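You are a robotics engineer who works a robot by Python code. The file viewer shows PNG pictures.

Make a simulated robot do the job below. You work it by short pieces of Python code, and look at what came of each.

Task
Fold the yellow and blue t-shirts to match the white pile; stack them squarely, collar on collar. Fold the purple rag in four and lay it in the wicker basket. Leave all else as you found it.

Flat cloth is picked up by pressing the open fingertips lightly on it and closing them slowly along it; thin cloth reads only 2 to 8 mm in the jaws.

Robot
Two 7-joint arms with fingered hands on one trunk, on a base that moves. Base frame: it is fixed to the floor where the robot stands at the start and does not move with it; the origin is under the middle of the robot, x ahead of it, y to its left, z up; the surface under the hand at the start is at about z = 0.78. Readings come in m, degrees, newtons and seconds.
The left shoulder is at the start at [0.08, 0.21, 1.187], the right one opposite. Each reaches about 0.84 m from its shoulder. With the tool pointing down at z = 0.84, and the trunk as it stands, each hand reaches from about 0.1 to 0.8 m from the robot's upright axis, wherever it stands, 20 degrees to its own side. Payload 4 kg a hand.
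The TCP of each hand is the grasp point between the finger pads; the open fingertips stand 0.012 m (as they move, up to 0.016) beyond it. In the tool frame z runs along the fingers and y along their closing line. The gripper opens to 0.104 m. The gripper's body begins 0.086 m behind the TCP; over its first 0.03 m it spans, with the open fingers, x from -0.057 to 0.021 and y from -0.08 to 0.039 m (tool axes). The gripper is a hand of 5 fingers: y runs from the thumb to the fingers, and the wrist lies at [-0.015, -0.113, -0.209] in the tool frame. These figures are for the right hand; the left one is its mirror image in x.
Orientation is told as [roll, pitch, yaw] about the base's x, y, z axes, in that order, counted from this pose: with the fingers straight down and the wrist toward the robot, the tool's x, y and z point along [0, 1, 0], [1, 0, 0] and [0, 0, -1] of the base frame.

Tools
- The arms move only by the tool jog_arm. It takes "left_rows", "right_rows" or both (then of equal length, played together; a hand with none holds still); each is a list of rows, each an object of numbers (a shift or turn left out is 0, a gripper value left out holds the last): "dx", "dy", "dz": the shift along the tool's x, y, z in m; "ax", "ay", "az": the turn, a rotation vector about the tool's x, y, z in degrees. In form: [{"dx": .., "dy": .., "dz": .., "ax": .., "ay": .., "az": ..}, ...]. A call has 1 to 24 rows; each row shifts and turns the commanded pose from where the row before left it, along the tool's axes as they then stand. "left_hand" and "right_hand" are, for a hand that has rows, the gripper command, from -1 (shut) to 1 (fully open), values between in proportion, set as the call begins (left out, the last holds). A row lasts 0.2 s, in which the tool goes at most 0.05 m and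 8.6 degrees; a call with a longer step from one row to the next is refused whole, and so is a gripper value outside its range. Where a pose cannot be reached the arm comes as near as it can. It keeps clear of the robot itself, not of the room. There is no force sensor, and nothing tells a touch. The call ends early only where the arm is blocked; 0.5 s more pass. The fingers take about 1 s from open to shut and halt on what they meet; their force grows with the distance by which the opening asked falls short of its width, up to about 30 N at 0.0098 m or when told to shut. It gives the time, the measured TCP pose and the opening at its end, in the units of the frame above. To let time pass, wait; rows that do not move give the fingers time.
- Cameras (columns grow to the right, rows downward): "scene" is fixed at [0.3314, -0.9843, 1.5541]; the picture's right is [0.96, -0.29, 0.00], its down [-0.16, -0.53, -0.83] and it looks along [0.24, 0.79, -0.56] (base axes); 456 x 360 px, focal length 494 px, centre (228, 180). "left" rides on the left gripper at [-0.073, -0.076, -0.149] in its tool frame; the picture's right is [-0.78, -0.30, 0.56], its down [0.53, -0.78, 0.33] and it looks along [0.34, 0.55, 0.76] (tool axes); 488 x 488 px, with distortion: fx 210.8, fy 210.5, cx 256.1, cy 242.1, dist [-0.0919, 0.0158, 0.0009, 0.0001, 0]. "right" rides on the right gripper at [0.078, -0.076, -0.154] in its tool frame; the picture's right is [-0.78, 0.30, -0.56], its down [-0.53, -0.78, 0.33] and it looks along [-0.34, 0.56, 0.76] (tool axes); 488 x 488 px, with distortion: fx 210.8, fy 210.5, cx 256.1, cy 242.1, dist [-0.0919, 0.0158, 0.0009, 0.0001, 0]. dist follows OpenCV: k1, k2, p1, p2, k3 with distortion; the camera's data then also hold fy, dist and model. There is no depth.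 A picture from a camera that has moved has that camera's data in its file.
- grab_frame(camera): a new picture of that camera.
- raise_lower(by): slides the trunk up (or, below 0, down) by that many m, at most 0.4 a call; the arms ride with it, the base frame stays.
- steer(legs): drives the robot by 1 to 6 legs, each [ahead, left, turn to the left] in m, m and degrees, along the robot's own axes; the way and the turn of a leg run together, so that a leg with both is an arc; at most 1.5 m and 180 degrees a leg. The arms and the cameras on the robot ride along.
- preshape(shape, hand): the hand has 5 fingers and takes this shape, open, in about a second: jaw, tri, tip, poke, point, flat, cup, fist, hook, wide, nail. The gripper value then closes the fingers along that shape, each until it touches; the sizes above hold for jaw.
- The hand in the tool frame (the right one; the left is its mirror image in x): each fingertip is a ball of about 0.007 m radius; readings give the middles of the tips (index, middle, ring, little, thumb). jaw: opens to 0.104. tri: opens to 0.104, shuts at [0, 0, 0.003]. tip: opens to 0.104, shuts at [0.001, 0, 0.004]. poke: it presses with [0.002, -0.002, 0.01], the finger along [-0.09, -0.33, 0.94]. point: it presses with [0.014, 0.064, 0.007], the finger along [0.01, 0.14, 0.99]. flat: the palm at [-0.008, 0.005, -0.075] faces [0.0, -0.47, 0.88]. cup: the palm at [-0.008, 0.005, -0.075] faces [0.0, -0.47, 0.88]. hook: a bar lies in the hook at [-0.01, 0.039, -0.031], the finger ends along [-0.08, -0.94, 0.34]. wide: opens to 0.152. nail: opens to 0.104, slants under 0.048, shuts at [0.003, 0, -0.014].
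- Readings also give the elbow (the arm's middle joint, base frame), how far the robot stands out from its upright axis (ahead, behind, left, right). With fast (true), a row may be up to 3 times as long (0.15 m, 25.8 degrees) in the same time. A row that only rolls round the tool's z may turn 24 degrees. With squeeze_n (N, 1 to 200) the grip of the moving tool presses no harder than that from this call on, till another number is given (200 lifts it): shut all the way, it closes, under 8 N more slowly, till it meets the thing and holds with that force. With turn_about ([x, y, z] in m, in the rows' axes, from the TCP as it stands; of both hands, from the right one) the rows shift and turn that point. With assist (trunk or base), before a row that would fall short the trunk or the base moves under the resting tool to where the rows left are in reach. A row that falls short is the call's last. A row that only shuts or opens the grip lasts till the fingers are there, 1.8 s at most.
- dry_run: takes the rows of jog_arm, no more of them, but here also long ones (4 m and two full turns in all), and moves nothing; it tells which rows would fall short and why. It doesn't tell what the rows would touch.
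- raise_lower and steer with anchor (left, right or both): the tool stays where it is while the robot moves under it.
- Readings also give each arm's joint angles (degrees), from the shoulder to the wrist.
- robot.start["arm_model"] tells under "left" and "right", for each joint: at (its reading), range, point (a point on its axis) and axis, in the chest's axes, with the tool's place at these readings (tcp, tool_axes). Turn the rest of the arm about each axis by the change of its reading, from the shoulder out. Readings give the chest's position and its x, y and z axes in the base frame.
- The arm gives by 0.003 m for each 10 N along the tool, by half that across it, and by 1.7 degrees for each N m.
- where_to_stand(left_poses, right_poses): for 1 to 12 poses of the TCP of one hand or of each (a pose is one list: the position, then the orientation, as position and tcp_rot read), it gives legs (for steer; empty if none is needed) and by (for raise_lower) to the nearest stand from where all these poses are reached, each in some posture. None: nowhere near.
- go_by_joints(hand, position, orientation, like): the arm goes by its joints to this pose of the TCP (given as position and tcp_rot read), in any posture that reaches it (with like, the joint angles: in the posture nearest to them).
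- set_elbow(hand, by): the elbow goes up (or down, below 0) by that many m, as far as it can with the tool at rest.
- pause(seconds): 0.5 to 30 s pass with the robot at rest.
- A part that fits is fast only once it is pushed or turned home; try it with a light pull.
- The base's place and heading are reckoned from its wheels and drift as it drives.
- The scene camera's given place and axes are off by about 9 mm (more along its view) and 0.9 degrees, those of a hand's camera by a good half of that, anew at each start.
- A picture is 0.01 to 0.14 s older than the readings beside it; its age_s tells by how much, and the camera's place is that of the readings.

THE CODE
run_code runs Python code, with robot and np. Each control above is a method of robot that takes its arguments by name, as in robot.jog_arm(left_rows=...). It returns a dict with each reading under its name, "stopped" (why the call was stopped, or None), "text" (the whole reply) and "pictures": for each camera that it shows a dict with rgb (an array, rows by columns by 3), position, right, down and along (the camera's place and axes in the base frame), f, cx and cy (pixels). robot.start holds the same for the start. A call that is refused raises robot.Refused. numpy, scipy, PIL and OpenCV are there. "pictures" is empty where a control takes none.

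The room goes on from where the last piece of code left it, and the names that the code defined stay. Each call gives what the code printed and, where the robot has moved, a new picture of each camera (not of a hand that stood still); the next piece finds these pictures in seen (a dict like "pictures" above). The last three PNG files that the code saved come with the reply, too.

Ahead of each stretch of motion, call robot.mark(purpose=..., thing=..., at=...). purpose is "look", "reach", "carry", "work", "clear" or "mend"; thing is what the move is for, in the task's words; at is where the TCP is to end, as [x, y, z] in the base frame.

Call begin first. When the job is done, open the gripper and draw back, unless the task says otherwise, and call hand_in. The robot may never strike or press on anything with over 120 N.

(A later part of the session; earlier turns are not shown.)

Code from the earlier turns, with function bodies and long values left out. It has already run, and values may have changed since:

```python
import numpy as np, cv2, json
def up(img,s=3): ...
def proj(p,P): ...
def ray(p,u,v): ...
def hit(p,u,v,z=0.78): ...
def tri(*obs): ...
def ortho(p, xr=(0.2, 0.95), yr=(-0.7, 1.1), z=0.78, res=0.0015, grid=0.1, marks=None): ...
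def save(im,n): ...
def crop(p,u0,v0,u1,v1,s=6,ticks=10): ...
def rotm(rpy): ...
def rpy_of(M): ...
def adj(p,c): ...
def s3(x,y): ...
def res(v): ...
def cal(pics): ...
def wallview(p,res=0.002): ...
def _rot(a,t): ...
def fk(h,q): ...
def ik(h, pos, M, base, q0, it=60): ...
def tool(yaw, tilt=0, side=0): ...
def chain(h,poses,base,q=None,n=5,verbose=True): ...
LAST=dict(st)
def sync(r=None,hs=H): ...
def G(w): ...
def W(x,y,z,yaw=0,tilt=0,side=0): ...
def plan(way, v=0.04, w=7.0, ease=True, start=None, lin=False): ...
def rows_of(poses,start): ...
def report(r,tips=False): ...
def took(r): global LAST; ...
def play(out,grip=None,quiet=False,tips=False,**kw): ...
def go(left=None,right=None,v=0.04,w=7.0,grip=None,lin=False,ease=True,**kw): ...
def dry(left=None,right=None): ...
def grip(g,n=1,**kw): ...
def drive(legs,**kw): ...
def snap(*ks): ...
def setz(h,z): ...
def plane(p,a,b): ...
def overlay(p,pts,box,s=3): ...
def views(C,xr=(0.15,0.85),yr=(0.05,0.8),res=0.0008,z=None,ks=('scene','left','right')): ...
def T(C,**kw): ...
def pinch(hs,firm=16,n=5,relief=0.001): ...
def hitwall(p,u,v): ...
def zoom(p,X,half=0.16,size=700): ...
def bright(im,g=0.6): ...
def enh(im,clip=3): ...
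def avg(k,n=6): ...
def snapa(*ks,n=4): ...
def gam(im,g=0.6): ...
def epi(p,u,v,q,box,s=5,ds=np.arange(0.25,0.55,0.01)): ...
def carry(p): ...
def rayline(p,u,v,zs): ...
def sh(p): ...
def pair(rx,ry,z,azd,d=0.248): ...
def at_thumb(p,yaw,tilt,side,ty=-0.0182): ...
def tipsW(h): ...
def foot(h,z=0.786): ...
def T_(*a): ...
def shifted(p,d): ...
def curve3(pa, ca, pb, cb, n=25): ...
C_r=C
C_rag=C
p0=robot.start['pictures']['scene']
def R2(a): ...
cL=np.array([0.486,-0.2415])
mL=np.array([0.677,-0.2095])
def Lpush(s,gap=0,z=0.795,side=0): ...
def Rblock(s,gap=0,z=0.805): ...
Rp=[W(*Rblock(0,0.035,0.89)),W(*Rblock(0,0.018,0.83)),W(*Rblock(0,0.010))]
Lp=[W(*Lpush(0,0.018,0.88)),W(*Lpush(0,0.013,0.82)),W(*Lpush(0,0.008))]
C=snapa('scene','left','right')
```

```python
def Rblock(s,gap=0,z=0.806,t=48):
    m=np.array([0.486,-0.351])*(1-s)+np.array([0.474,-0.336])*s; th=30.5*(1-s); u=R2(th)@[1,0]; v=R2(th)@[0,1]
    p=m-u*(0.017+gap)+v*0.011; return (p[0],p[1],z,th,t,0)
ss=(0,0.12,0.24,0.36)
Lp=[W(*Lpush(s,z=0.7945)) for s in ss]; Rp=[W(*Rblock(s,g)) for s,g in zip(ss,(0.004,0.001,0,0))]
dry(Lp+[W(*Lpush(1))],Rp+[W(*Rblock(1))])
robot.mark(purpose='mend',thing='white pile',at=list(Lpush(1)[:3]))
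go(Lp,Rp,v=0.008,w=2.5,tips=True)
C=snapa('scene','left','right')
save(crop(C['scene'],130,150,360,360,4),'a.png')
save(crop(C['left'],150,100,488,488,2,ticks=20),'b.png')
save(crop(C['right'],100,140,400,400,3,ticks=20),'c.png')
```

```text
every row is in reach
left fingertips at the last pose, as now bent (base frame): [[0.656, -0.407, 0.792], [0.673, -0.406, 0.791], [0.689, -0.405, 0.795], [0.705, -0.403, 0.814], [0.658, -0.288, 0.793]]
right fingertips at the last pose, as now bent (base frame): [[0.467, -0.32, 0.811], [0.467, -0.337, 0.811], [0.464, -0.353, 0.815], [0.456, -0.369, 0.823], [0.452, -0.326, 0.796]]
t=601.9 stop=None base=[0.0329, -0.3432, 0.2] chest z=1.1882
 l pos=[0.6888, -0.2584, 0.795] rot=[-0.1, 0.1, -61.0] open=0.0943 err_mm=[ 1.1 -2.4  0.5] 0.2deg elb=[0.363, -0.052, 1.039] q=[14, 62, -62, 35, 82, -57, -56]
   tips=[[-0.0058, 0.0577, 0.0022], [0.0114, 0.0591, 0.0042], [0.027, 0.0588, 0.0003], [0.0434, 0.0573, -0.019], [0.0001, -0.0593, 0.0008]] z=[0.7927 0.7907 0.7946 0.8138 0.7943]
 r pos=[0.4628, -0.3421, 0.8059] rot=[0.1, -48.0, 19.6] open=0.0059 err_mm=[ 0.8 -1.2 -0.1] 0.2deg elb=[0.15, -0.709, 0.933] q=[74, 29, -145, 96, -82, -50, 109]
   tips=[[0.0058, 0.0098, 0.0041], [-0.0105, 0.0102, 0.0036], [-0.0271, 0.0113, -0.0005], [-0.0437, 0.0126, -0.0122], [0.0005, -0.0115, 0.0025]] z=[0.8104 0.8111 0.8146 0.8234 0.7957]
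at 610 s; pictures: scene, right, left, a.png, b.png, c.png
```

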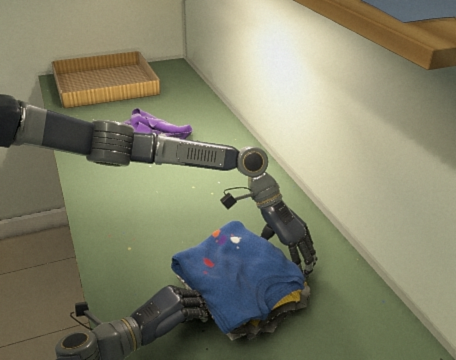

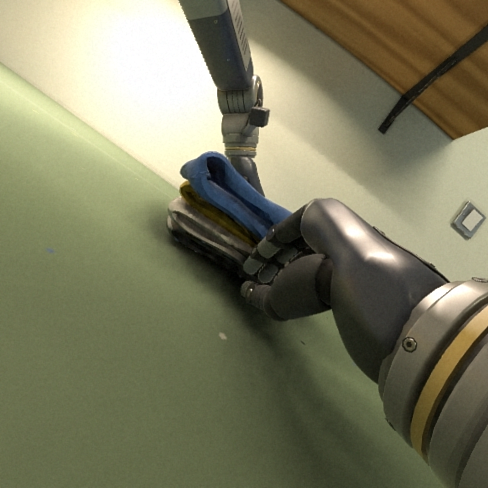

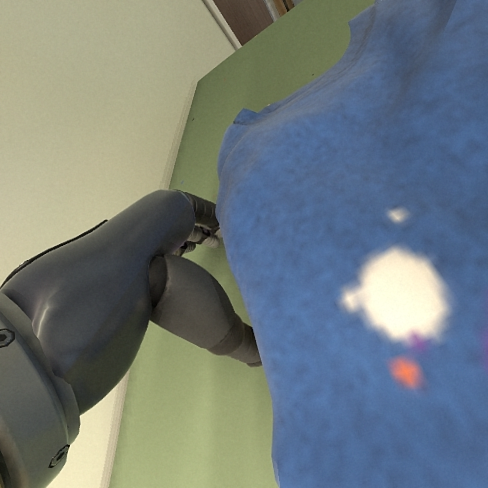

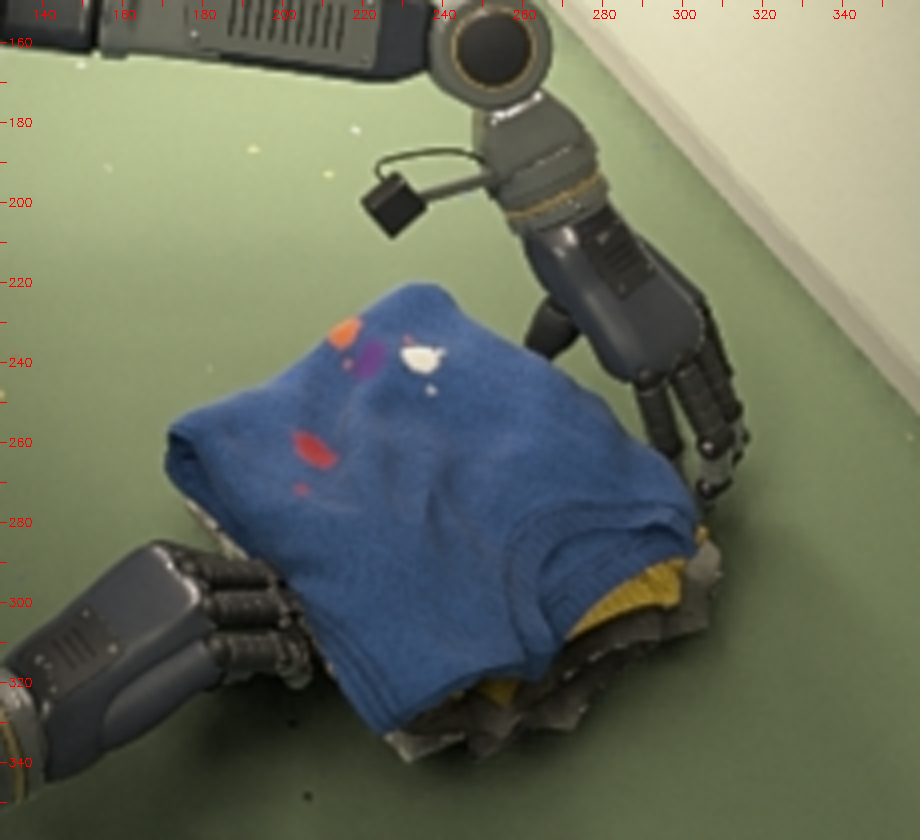

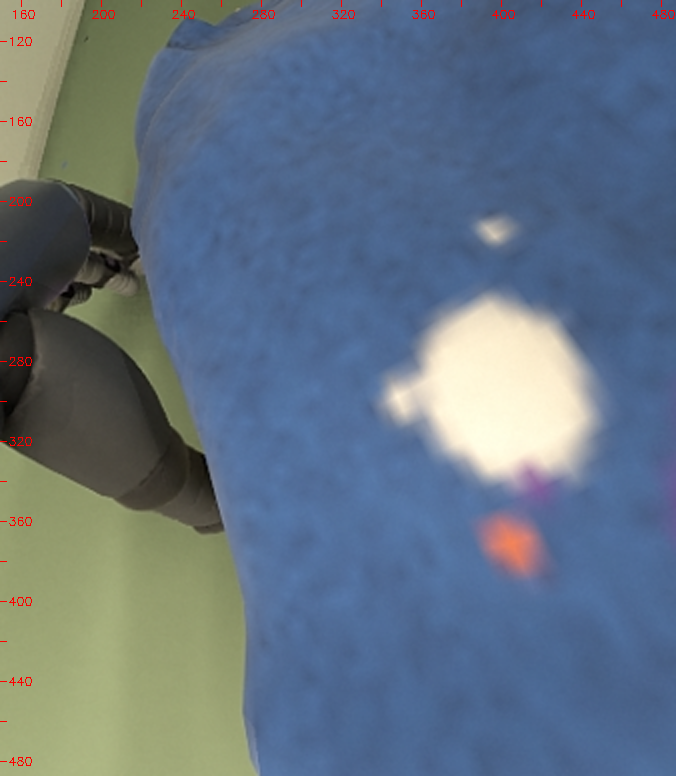

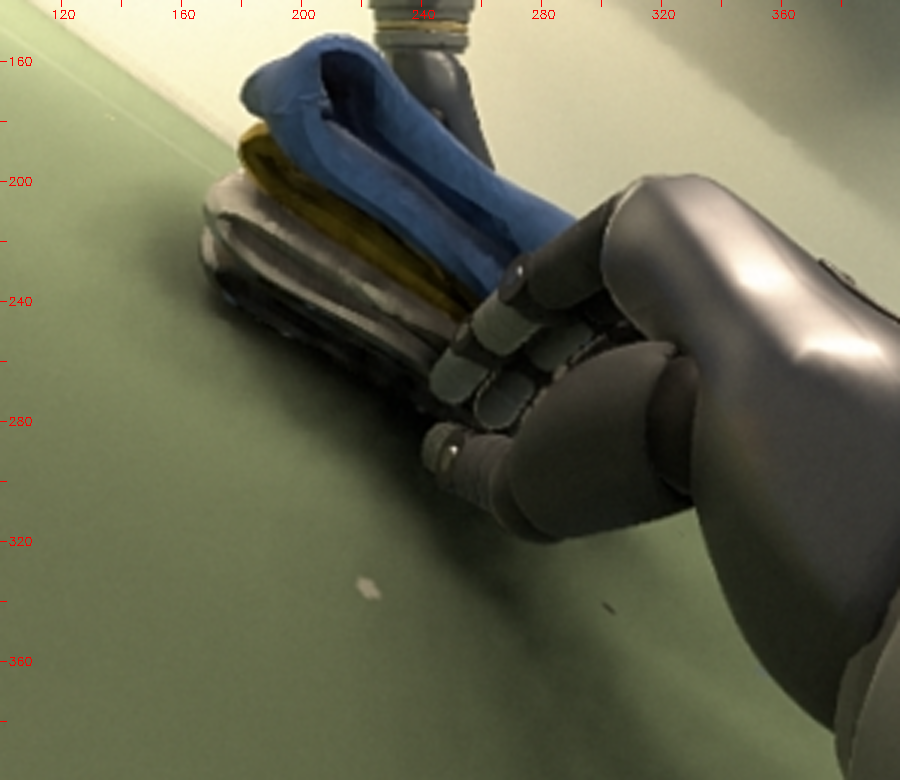

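```python
im=crop(C['scene'],215,270,325,355,10,ticks=5); save(np.clip(255*(im/255.)**0.55,0,255).astype(np.uint8),'a.png')
def pose_from_tips(p,a,b,z):
    A=hit(p,*a,z=z)[:2];B=hit(p,*b,z=z)[:2]; d=B-A; th=np.degrees(np.arctan2(d[1],d[0])); m=(A+B)/2
    c=m+R2(th)@np.array([0.0,0.11]); print('tips mid',np.round(m,4),'angle',round(th,1),'len',round(np.linalg.norm(d),3),'centre',np.round(c,4)); return m,th
pose_from_tips(p0,(236.5,354.5),(288,344.5),0.797); pose_from_tips(p0,(236.5,346),(287,333.5),0.815)
pose_from_tips(C['scene'],(272.5,332),(306,307),0.797); pose_from_tips(C['scene'],(249,339.5),(294,309),0.815)
print(np.round(tipsW('left'),4)); print(np.round(tipsW('right'),4))
```

```text
tips mid [ 0.5593 -0.4528] angle -4.1 len 0.097 centre [ 0.5672 -0.3431]
tips mid [ 0.5604 -0.4454] angle -0.5 len 0.097 centre [ 0.5614 -0.3354]
tips mid [ 0.6485 -0.3999] angle 24.4 len 0.095 centre [ 0.6031 -0.2997]
tips mid [ 0.6051 -0.4148] angle 22.3 len 0.116 centre [ 0.5632 -0.3131]
[[ 0.7117 -0.3117  0.7927]
 [ 0.7274 -0.3046  0.7907]
 [ 0.7409 -0.2967  0.7946]
 [ 0.7546 -0.2875  0.8138]
 [ 0.6601 -0.2065  0.7943]]
[[ 0.4699 -0.3334  0.8104]
 [ 0.4753 -0.3488  0.8111]
 [ 0.4787 -0.3652  0.8146]
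 [ 0.4769 -0.3835  0.8234]
 [ 0.4571 -0.3436  0.7957]]
at 610 s; pictures: a.png
```

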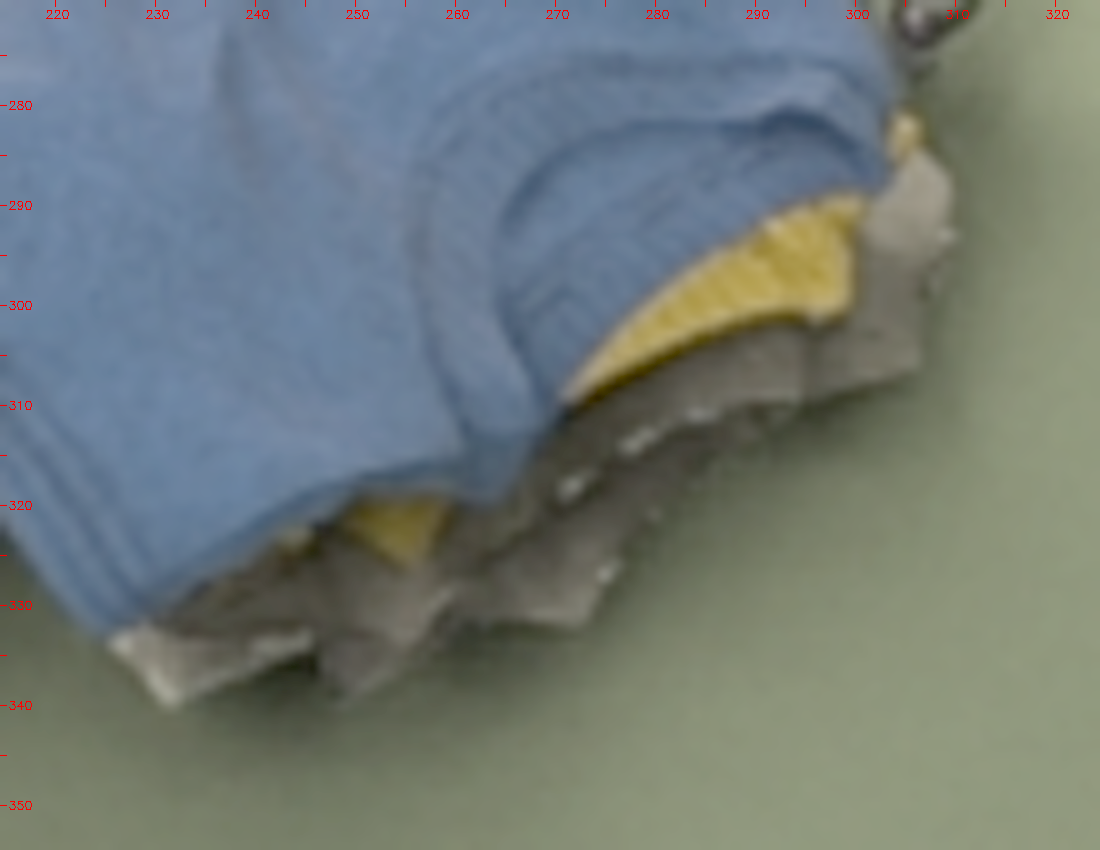

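```python
ss=(0.5,0.65,0.8,0.9,1.0)
Lp=[W(*Lpush(s,z=0.7945)) for s in ss]; Rp=[W(*Rblock(s,g)) for s,g in zip(ss,(0.004,0.009,0.015,0.019,0.023))]
dry(Lp,Rp)
go(Lp,Rp,v=0.008,w=2.5,tips=True)
C=snapa('scene','left','right')
save(crop(C['scene'],130,150,360,360,4),'a.png')
im=crop(C['scene'],195,280,320,360,9,ticks=5); save(np.clip(255*(im/255.)**0.55,0,255).astype(np.uint8),'b.png')
save(crop(C['right'],100,140,400,400,3,ticks=20),'c.png')
```

```text
every row is in reach
left fingertips at the last pose, as now bent (base frame): [[0.656, -0.407, 0.792], [0.673, -0.406, 0.791], [0.689, -0.405, 0.795], [0.705, -0.403, 0.814], [0.657, -0.293, 0.794]]
right fingertips at the last pose, as now bent (base frame): [[0.444, -0.32, 0.811], [0.444, -0.337, 0.811], [0.442, -0.353, 0.814], [0.433, -0.369, 0.823], [0.429, -0.326, 0.796]]
t=615.4 stop=None base=[0.0329, -0.3432, 0.2] chest z=1.188
 l pos=[0.6614, -0.3477, 0.7954] rot=[-0.1, 0.1, -87.9] open=0.0895 err_mm=[ 2.  -2.   0.9] 0.2deg elb=[0.3909, -0.14, 1.069] q=[-5, 69, -57, 12, 92, -68, -85]
   tips=[[-0.0066, 0.0529, 0.0043], [0.0114, 0.0591, 0.0042], [0.027, 0.0588, 0.0003], [0.0434, 0.0573, -0.019], [-0.0019, -0.0552, 0.0005]] z=[0.791  0.7911 0.795  0.8142 0.795 ]
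 r pos=[0.4336, -0.3262, 0.8056] rot=[0.3, -47.9, 0.0] open=0.0067 err_mm=[-0.4 -1.2 -0.4] 0.3deg elb=[0.173, -0.638, 0.905] q=[48, 17, -133, 90, -74, -83, 102]
   tips=[[0.0058, 0.0098, 0.0041], [-0.0109, 0.0108, 0.0029], [-0.0271, 0.0113, -0.0005], [-0.0437, 0.0126, -0.0122], [0.0005, -0.0115, 0.0025]] z=[0.8101 0.8116 0.8142 0.823  0.7954]
at 617 s; pictures: scene, right, left, a.png, b.png, c.png
```

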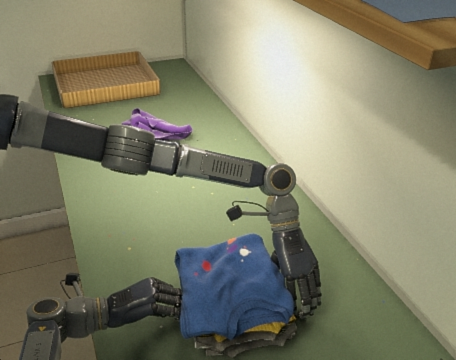

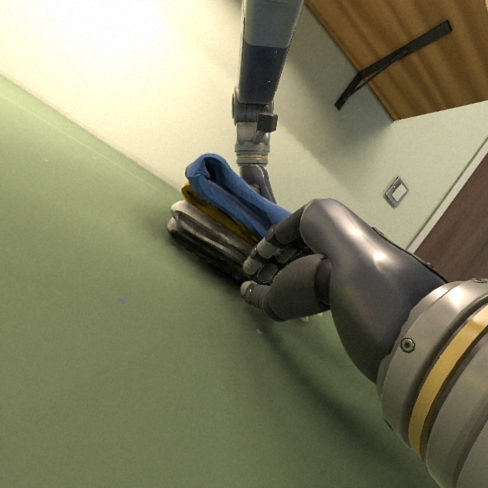

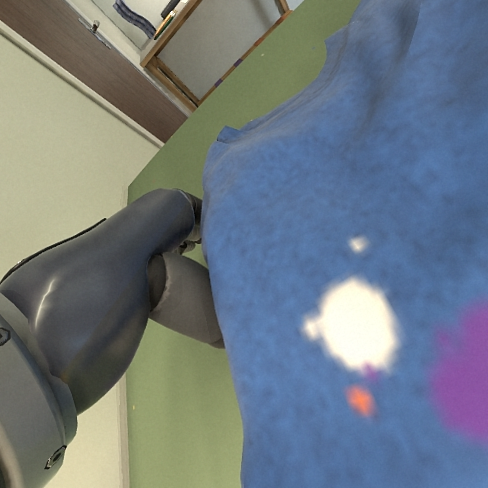

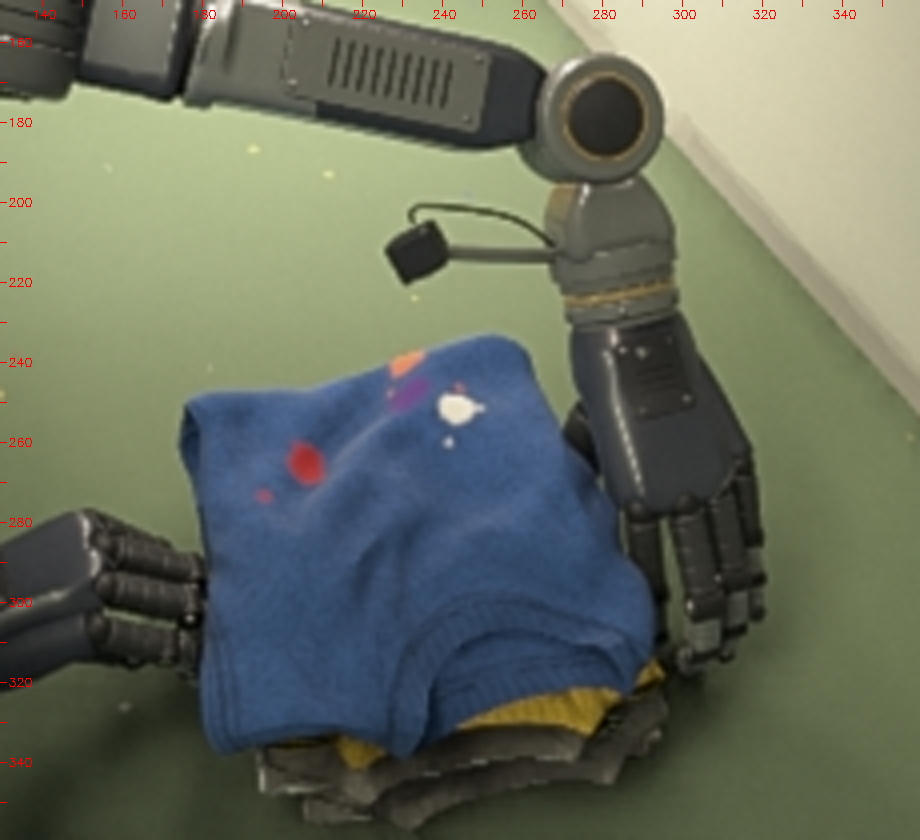

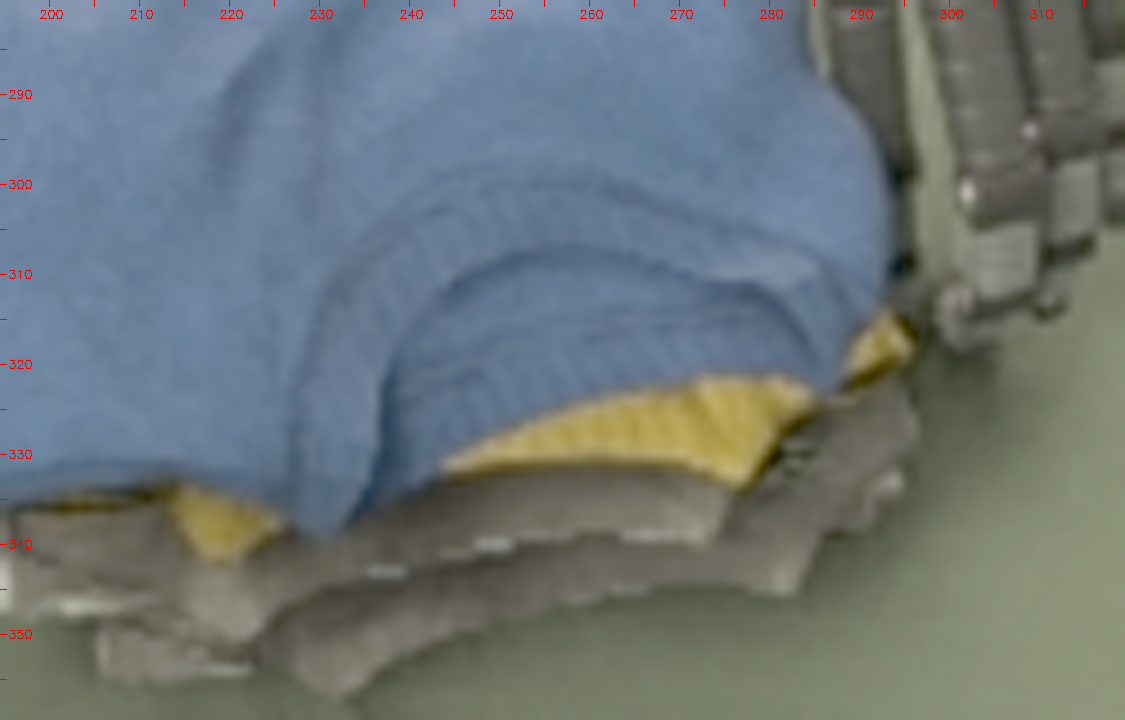

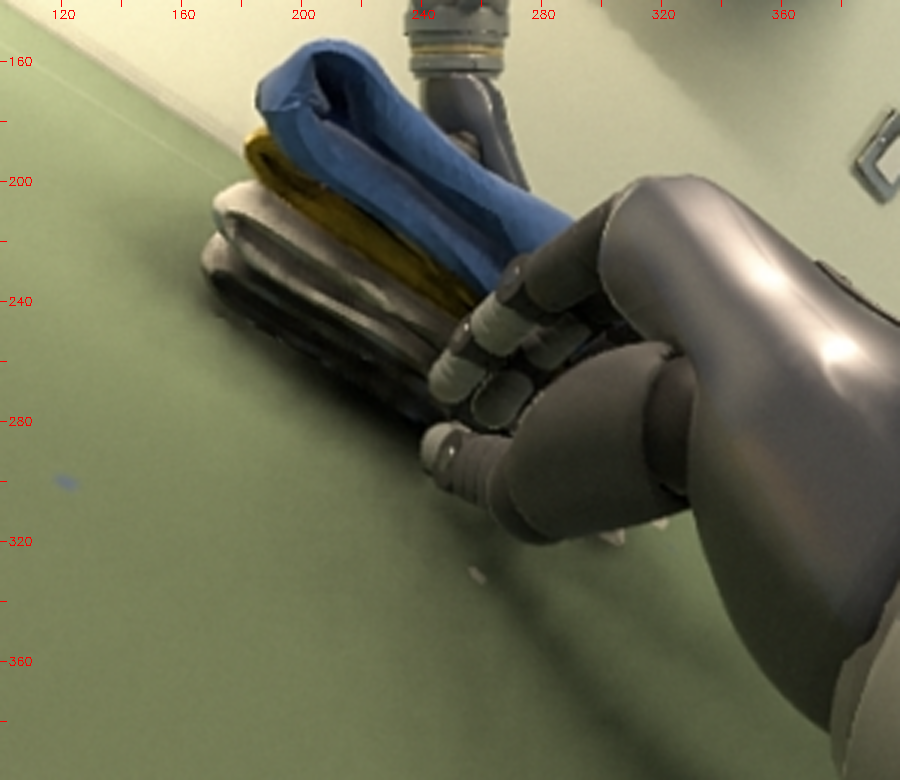

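```python
pose_from_tips(C['scene'],(232.5,357),(282.5,345.5),0.797); pose_from_tips(C['scene'],(220.5,351),(273.5,339.5),0.815)
print(np.round(tipsW('left'),4)); print(np.round(tipsW('right'),4))
```

```text
tips mid [ 0.5638 -0.4526] angle -1.0 len 0.096 centre [ 0.5657 -0.3426]
tips mid [ 0.5445 -0.4479] angle -1.6 len 0.1 centre [ 0.5475 -0.3379]
[[ 0.6567 -0.4008  0.791 ]
 [ 0.675  -0.4063  0.7911]
 [ 0.6905 -0.4055  0.795 ]
 [ 0.7069 -0.4034  0.8142]
 [ 0.6575 -0.2926  0.795 ]]
[[ 0.4432 -0.3204  0.8101]
 [ 0.443  -0.3371  0.8116]
 [ 0.4409 -0.3533  0.8142]
 [ 0.4332 -0.37    0.823 ]
 [ 0.4277 -0.3257  0.7954]]
at 617 s; pictures: none, as the robot has not moved
```

```python
Lp=[W(0.668,-0.340,0.7955,-83,0),W(0.680,-0.328,0.797,-76,0),W(0.692,-0.312,0.805,-68,0)]
Rp=[W(*Rblock(1,0.018)),W(*Rblock(1,0.012)),W(*Rblock(1,0.007))]
dry(Lp,Rp)
go(Lp,Rp,v=0.008,w=3,tips=False)
C=snapa('scene','left','right')
save(crop(C['scene'],130,150,360,360,4),'a.png')
im=crop(C['scene'],195,280,320,360,9,ticks=5); save(np.clip(255*(im/255.)**0.55,0,255).astype(np.uint8),'b.png')
save(crop(C['right'],100,140,400,400,3,ticks=20),'c.png')
```

```text
every row is in reach
left fingertips at the last pose, as now bent (base frame): [[0.706, -0.362, 0.8], [0.725, -0.364, 0.801], [0.74, -0.358, 0.805], [0.754, -0.35, 0.824], [0.671, -0.259, 0.803]]
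right fingertips at the last pose, as now bent (base frame): [[0.46, -0.32, 0.811], [0.46, -0.337, 0.811], [0.457, -0.353, 0.814], [0.449, -0.369, 0.823], [0.445, -0.326, 0.796]]
t=619.3 stop=None base=[0.0329, -0.3432, 0.2] chest z=1.188
 l pos=[0.6934, -0.3136, 0.8056] rot=[-0.2, -0.1, -67.8] open=0.0966 err_mm=[ 1.4 -1.6  0.6] 0.3deg elb=[0.383, -0.099, 1.056] q=[4, 66, -59, 24, 86, -59, -63]
 r pos=[0.4493, -0.326, 0.8062] rot=[0.2, -47.9, 0.0] open=0.0056 err_mm=[-0.7 -1.   0.2] 0.2deg elb=[0.171, -0.636, 0.904] q=[48, 17, -130, 89, -74, -80, 101]
at 627 s; pictures: scene, right, left, a.png, b.png, c.png
```

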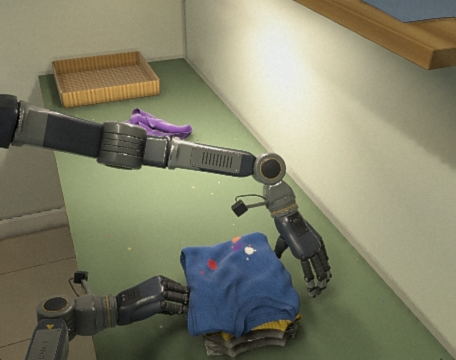

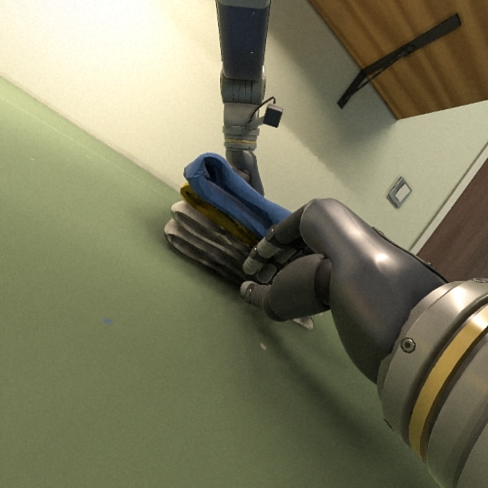

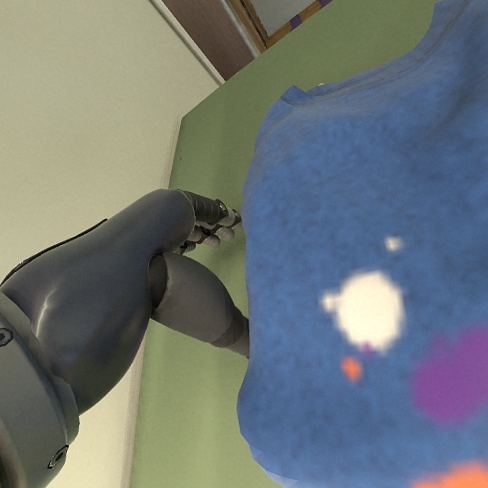

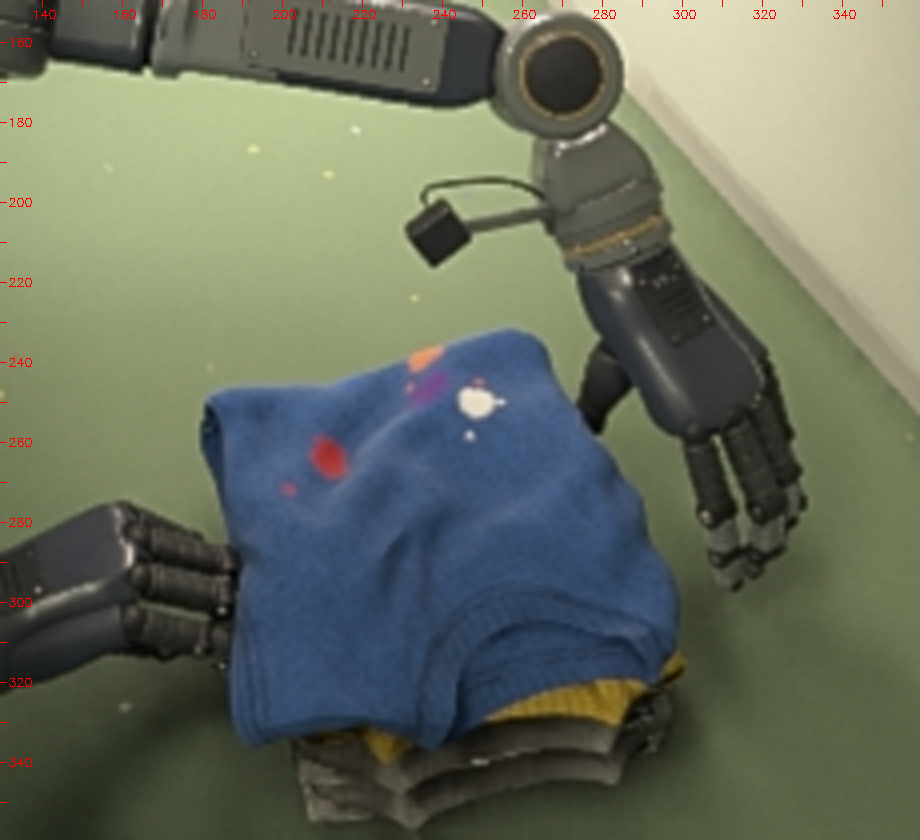

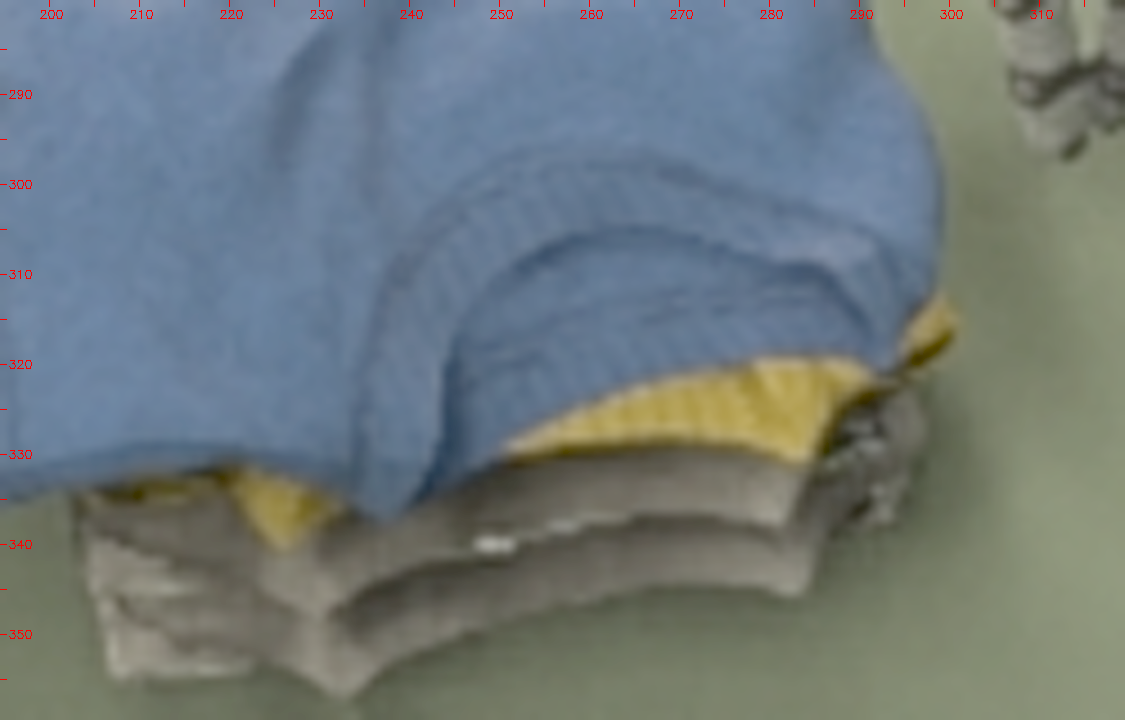

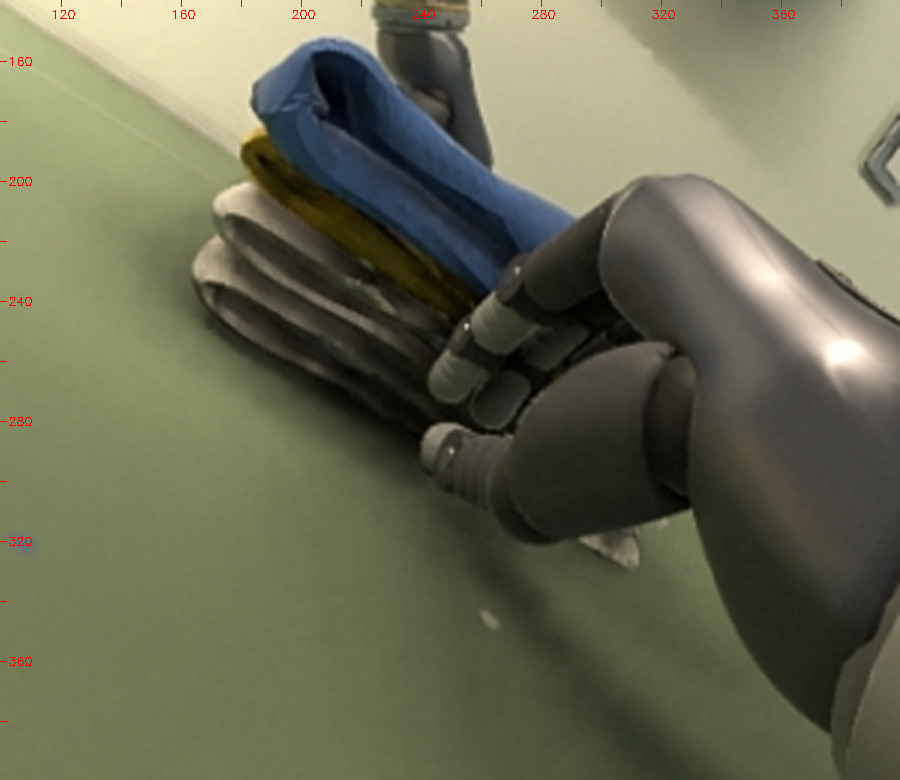

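```python
Cr=C_rag
print('B',T(Cr,l=(485,301),r=(164,251)),T(Cr,l=(485,301),s=(134.5,137)))
print('A',T(Cr,l=(331,316),r=(192,228)), tri((Cr['left'],331,316),(C_r['left'],218.5,353)))
for z in (0.79,0.80,0.81): print(z,np.round(hit(Cr['left'],331,316,z=z),3),np.round(proj(Cr['right'],hit(Cr['left'],331,316,z=z)),1))
print('P',T(Cr,l=(312,267),r=(217,237)))
print('pleatA',T(Cr,l=(404,295),s=(151,126)))
print('pleatB',T(Cr,l=(457,345),r=(166,226)))
save(ortho(Cr['left'],xr=(0.40,0.70),yr=(0.32,0.64),z=0.795,res=0.0004,grid=0.05),'a.png')
save(ortho(Cr['right'],xr=(0.35,0.70),yr=(0.32,0.68),z=0.795,res=0.0005,grid=0.05),'b.png')
```

```text
B (array([0.4675, 0.4066, 0.801 ]), [0.0009, 0.0009]) (array([0.4617, 0.4074, 0.7968]), [0.0043, 0.0043])
A (array([0.6083, 0.4667, 0.8002]), [0.0008, 0.0008]) (array([0.61200003, 0.46806219, 0.78534133]), [0.0001, 0.0001])
0.79 [0.611 0.468 0.79 ] [190.  230.5]
0.8 [0.608 0.467 0.8  ] [191.4 227.7]
0.81 [0.605 0.467 0.81 ] [192.9 224.9]
P (array([0.6443, 0.4129, 0.8163]), [0.0012, 0.0012])
pleatA (array([0.5245, 0.4235, 0.8209]), [0.0106, 0.0106])
pleatB (array([0.4892, 0.452 , 0.8252]), [0.0039, 0.0039])
at 627 s; pictures: a.png, b.png
```

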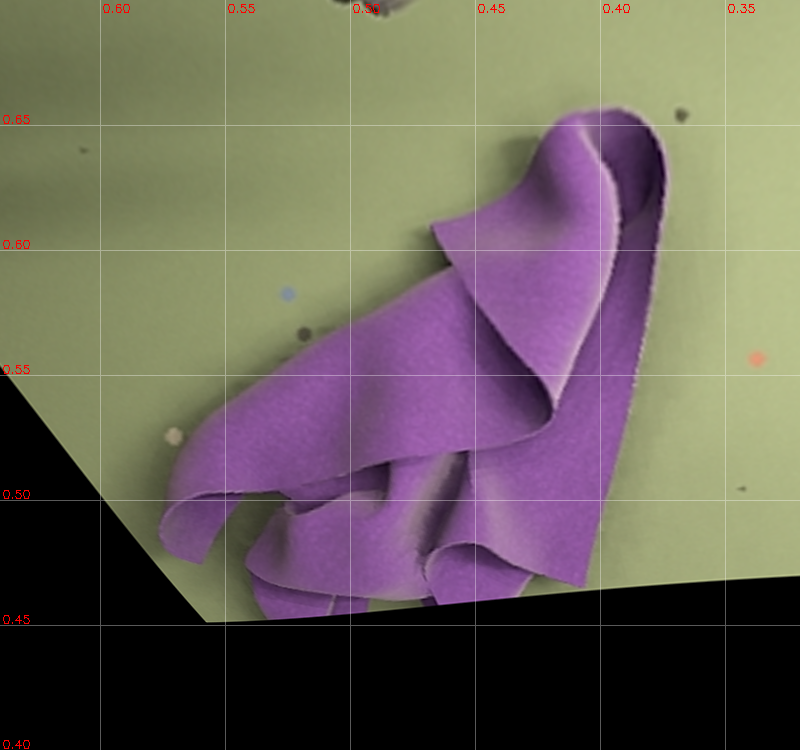

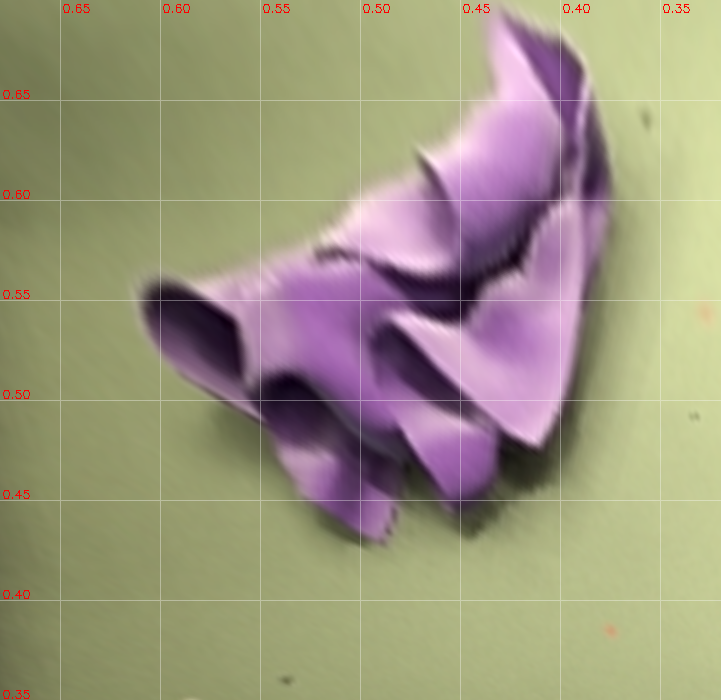

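```python
Lp=[W(0.712,-0.295,0.825,-58,0),W(0.725,-0.262,0.89,-35,2),W(0.705,-0.22,0.95,-5,4),W(0.675,-0.195,0.96,18,4)]
Rp=[W(0.425,-0.330,0.815,4,45),W(0.412,-0.345,0.87,20,38),W(0.435,-0.365,0.94,42,30),W(0.475,-0.37,0.975,58,26)]
dry(Lp,Rp)
robot.mark(purpose='clear',thing='white pile',at=[0.675,-0.195,0.96])
go(Lp,Rp,v=0.025,w=7,grip={'left':0.036,'right':0.04})
C=snapa('scene','left','right')
C_pile=C
save(crop(C['scene'],150,200,340,360,5),'a.png')
save(crop(C['left'],0,0,488,488,2,ticks=20),'b.png')
save(crop(C['right'],0,0,488,488,2,ticks=20),'c.png')
```

```text
every row is in reach
left fingertips at the last pose, as now bent (base frame): [[0.733, -0.184, 0.963], [0.728, -0.168, 0.961], [0.723, -0.153, 0.965], [0.715, -0.139, 0.983], [0.619, -0.215, 0.954]]
right fingertips at the last pose, as now bent (base frame): [[0.475, -0.359, 0.976], [0.49, -0.368, 0.976], [0.503, -0.377, 0.98], [0.514, -0.39, 0.991], [0.47, -0.379, 0.968]]
t=633.4 stop=None base=[0.0329, -0.3432, 0.2] chest z=1.1874
 l pos=[0.6757, -0.1966, 0.9604] rot=[0.2, -4.3, 18.1] open=0.0374 err_mm=[ 0.7 -1.6  0.4] 0.4deg elb=[0.364, 0.008, 1.096] q=[26, 73, -74, 78, 32, -84, 64]
 r pos=[0.475, -0.3716, 0.9747] rot=[0.1, -26.3, 57.8] open=0.0389 err_mm=[ 0.  -1.6 -0.3] 0.3deg elb=[0.284, -0.796, 1.244] q=[52, 99, -115, 118, 2, -6, 88]
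at 633 s; pictures: scene, right, left, a.png, b.png, c.png
```

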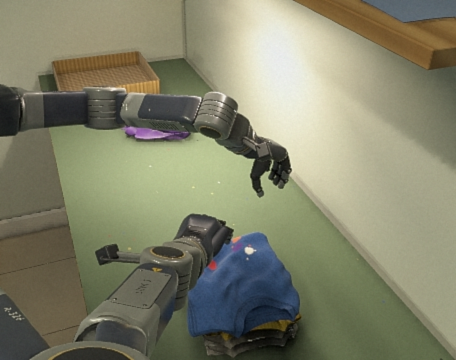

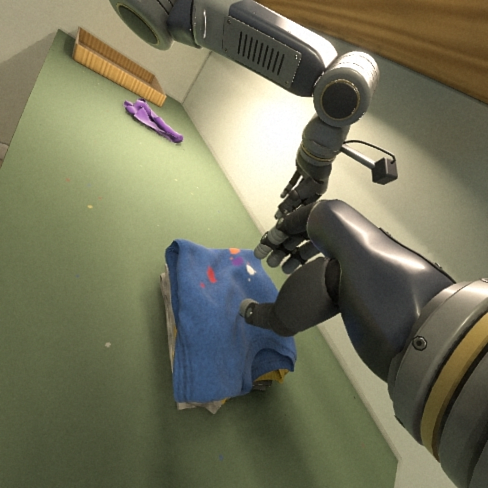

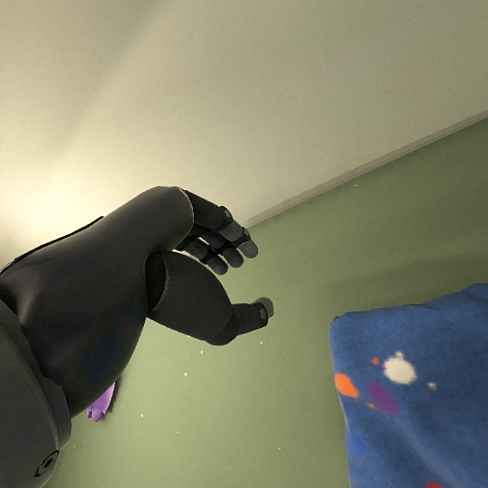

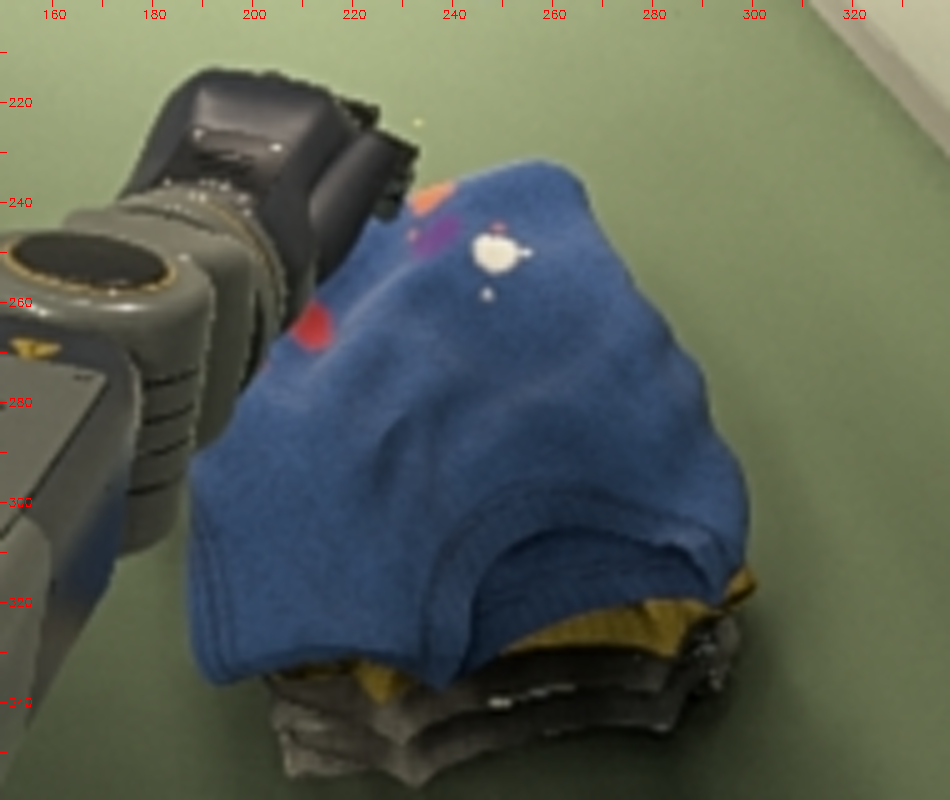

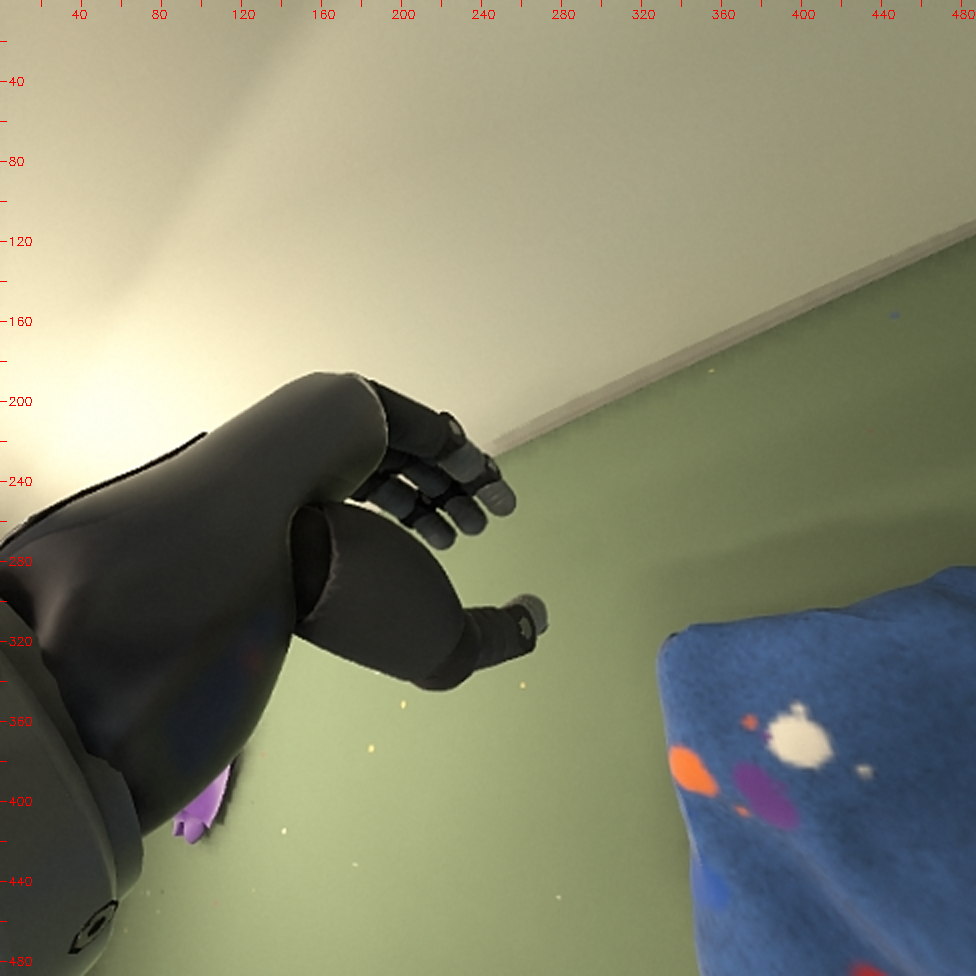

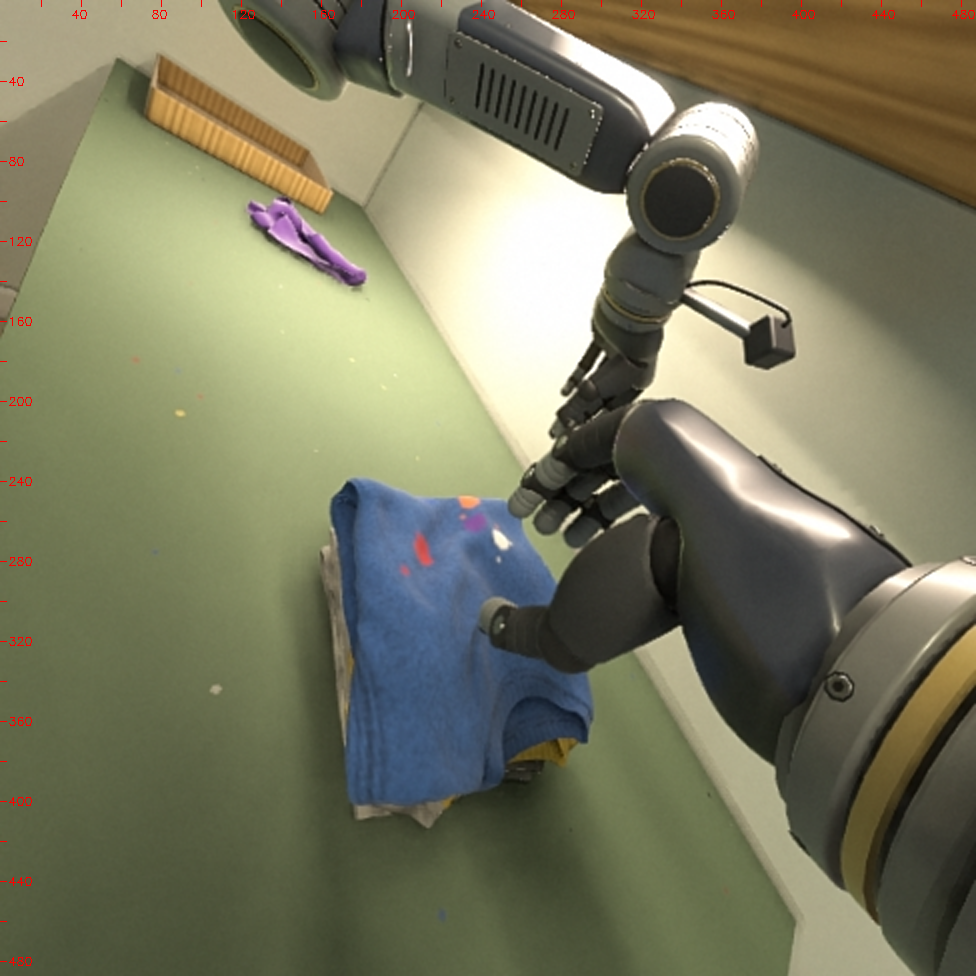

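```python
robot.mark(purpose='reach',thing='purple rag',at=[0.617,0.47,0.96])
drive([[-0.052,0.673,-0.2]])
C=snapa('scene','left','right')
C_g0=C
save(crop(C['left'],200,200,488,488,3,ticks=20),'b.png')
save(crop(C['right'],100,140,400,400,3,ticks=20),'c.png')
Sx=C['scene']; save(ortho(Sx,xr=(0.42,0.72),yr=(-0.52,-0.16),z=0.87,res=0.0005,grid=0.05),'a.png')
```

```text
t=637.3 stop=None base=[-0.0191, 0.3401, -0.3] chest z=1.1874
 l pos=[0.6202, 0.4804, 0.9601] rot=[0.2, -4.3, 17.5] open=0.0374 err_mm=[0. 0. 0.] 0.0deg elb=[0.31, 0.689, 1.095] q=[26, 73, -74, 78, 32, -84, 64]
 r pos=[0.4183, 0.3071, 0.9745] rot=[0.2, -26.4, 57.2] open=0.0389 err_mm=[0. 0. 0.] 0.0deg elb=[0.223, -0.115, 1.244] q=[52, 99, -115, 118, 2, -6, 88]
at 637 s; pictures: scene, right, left, b.png, c.png, a.png
```

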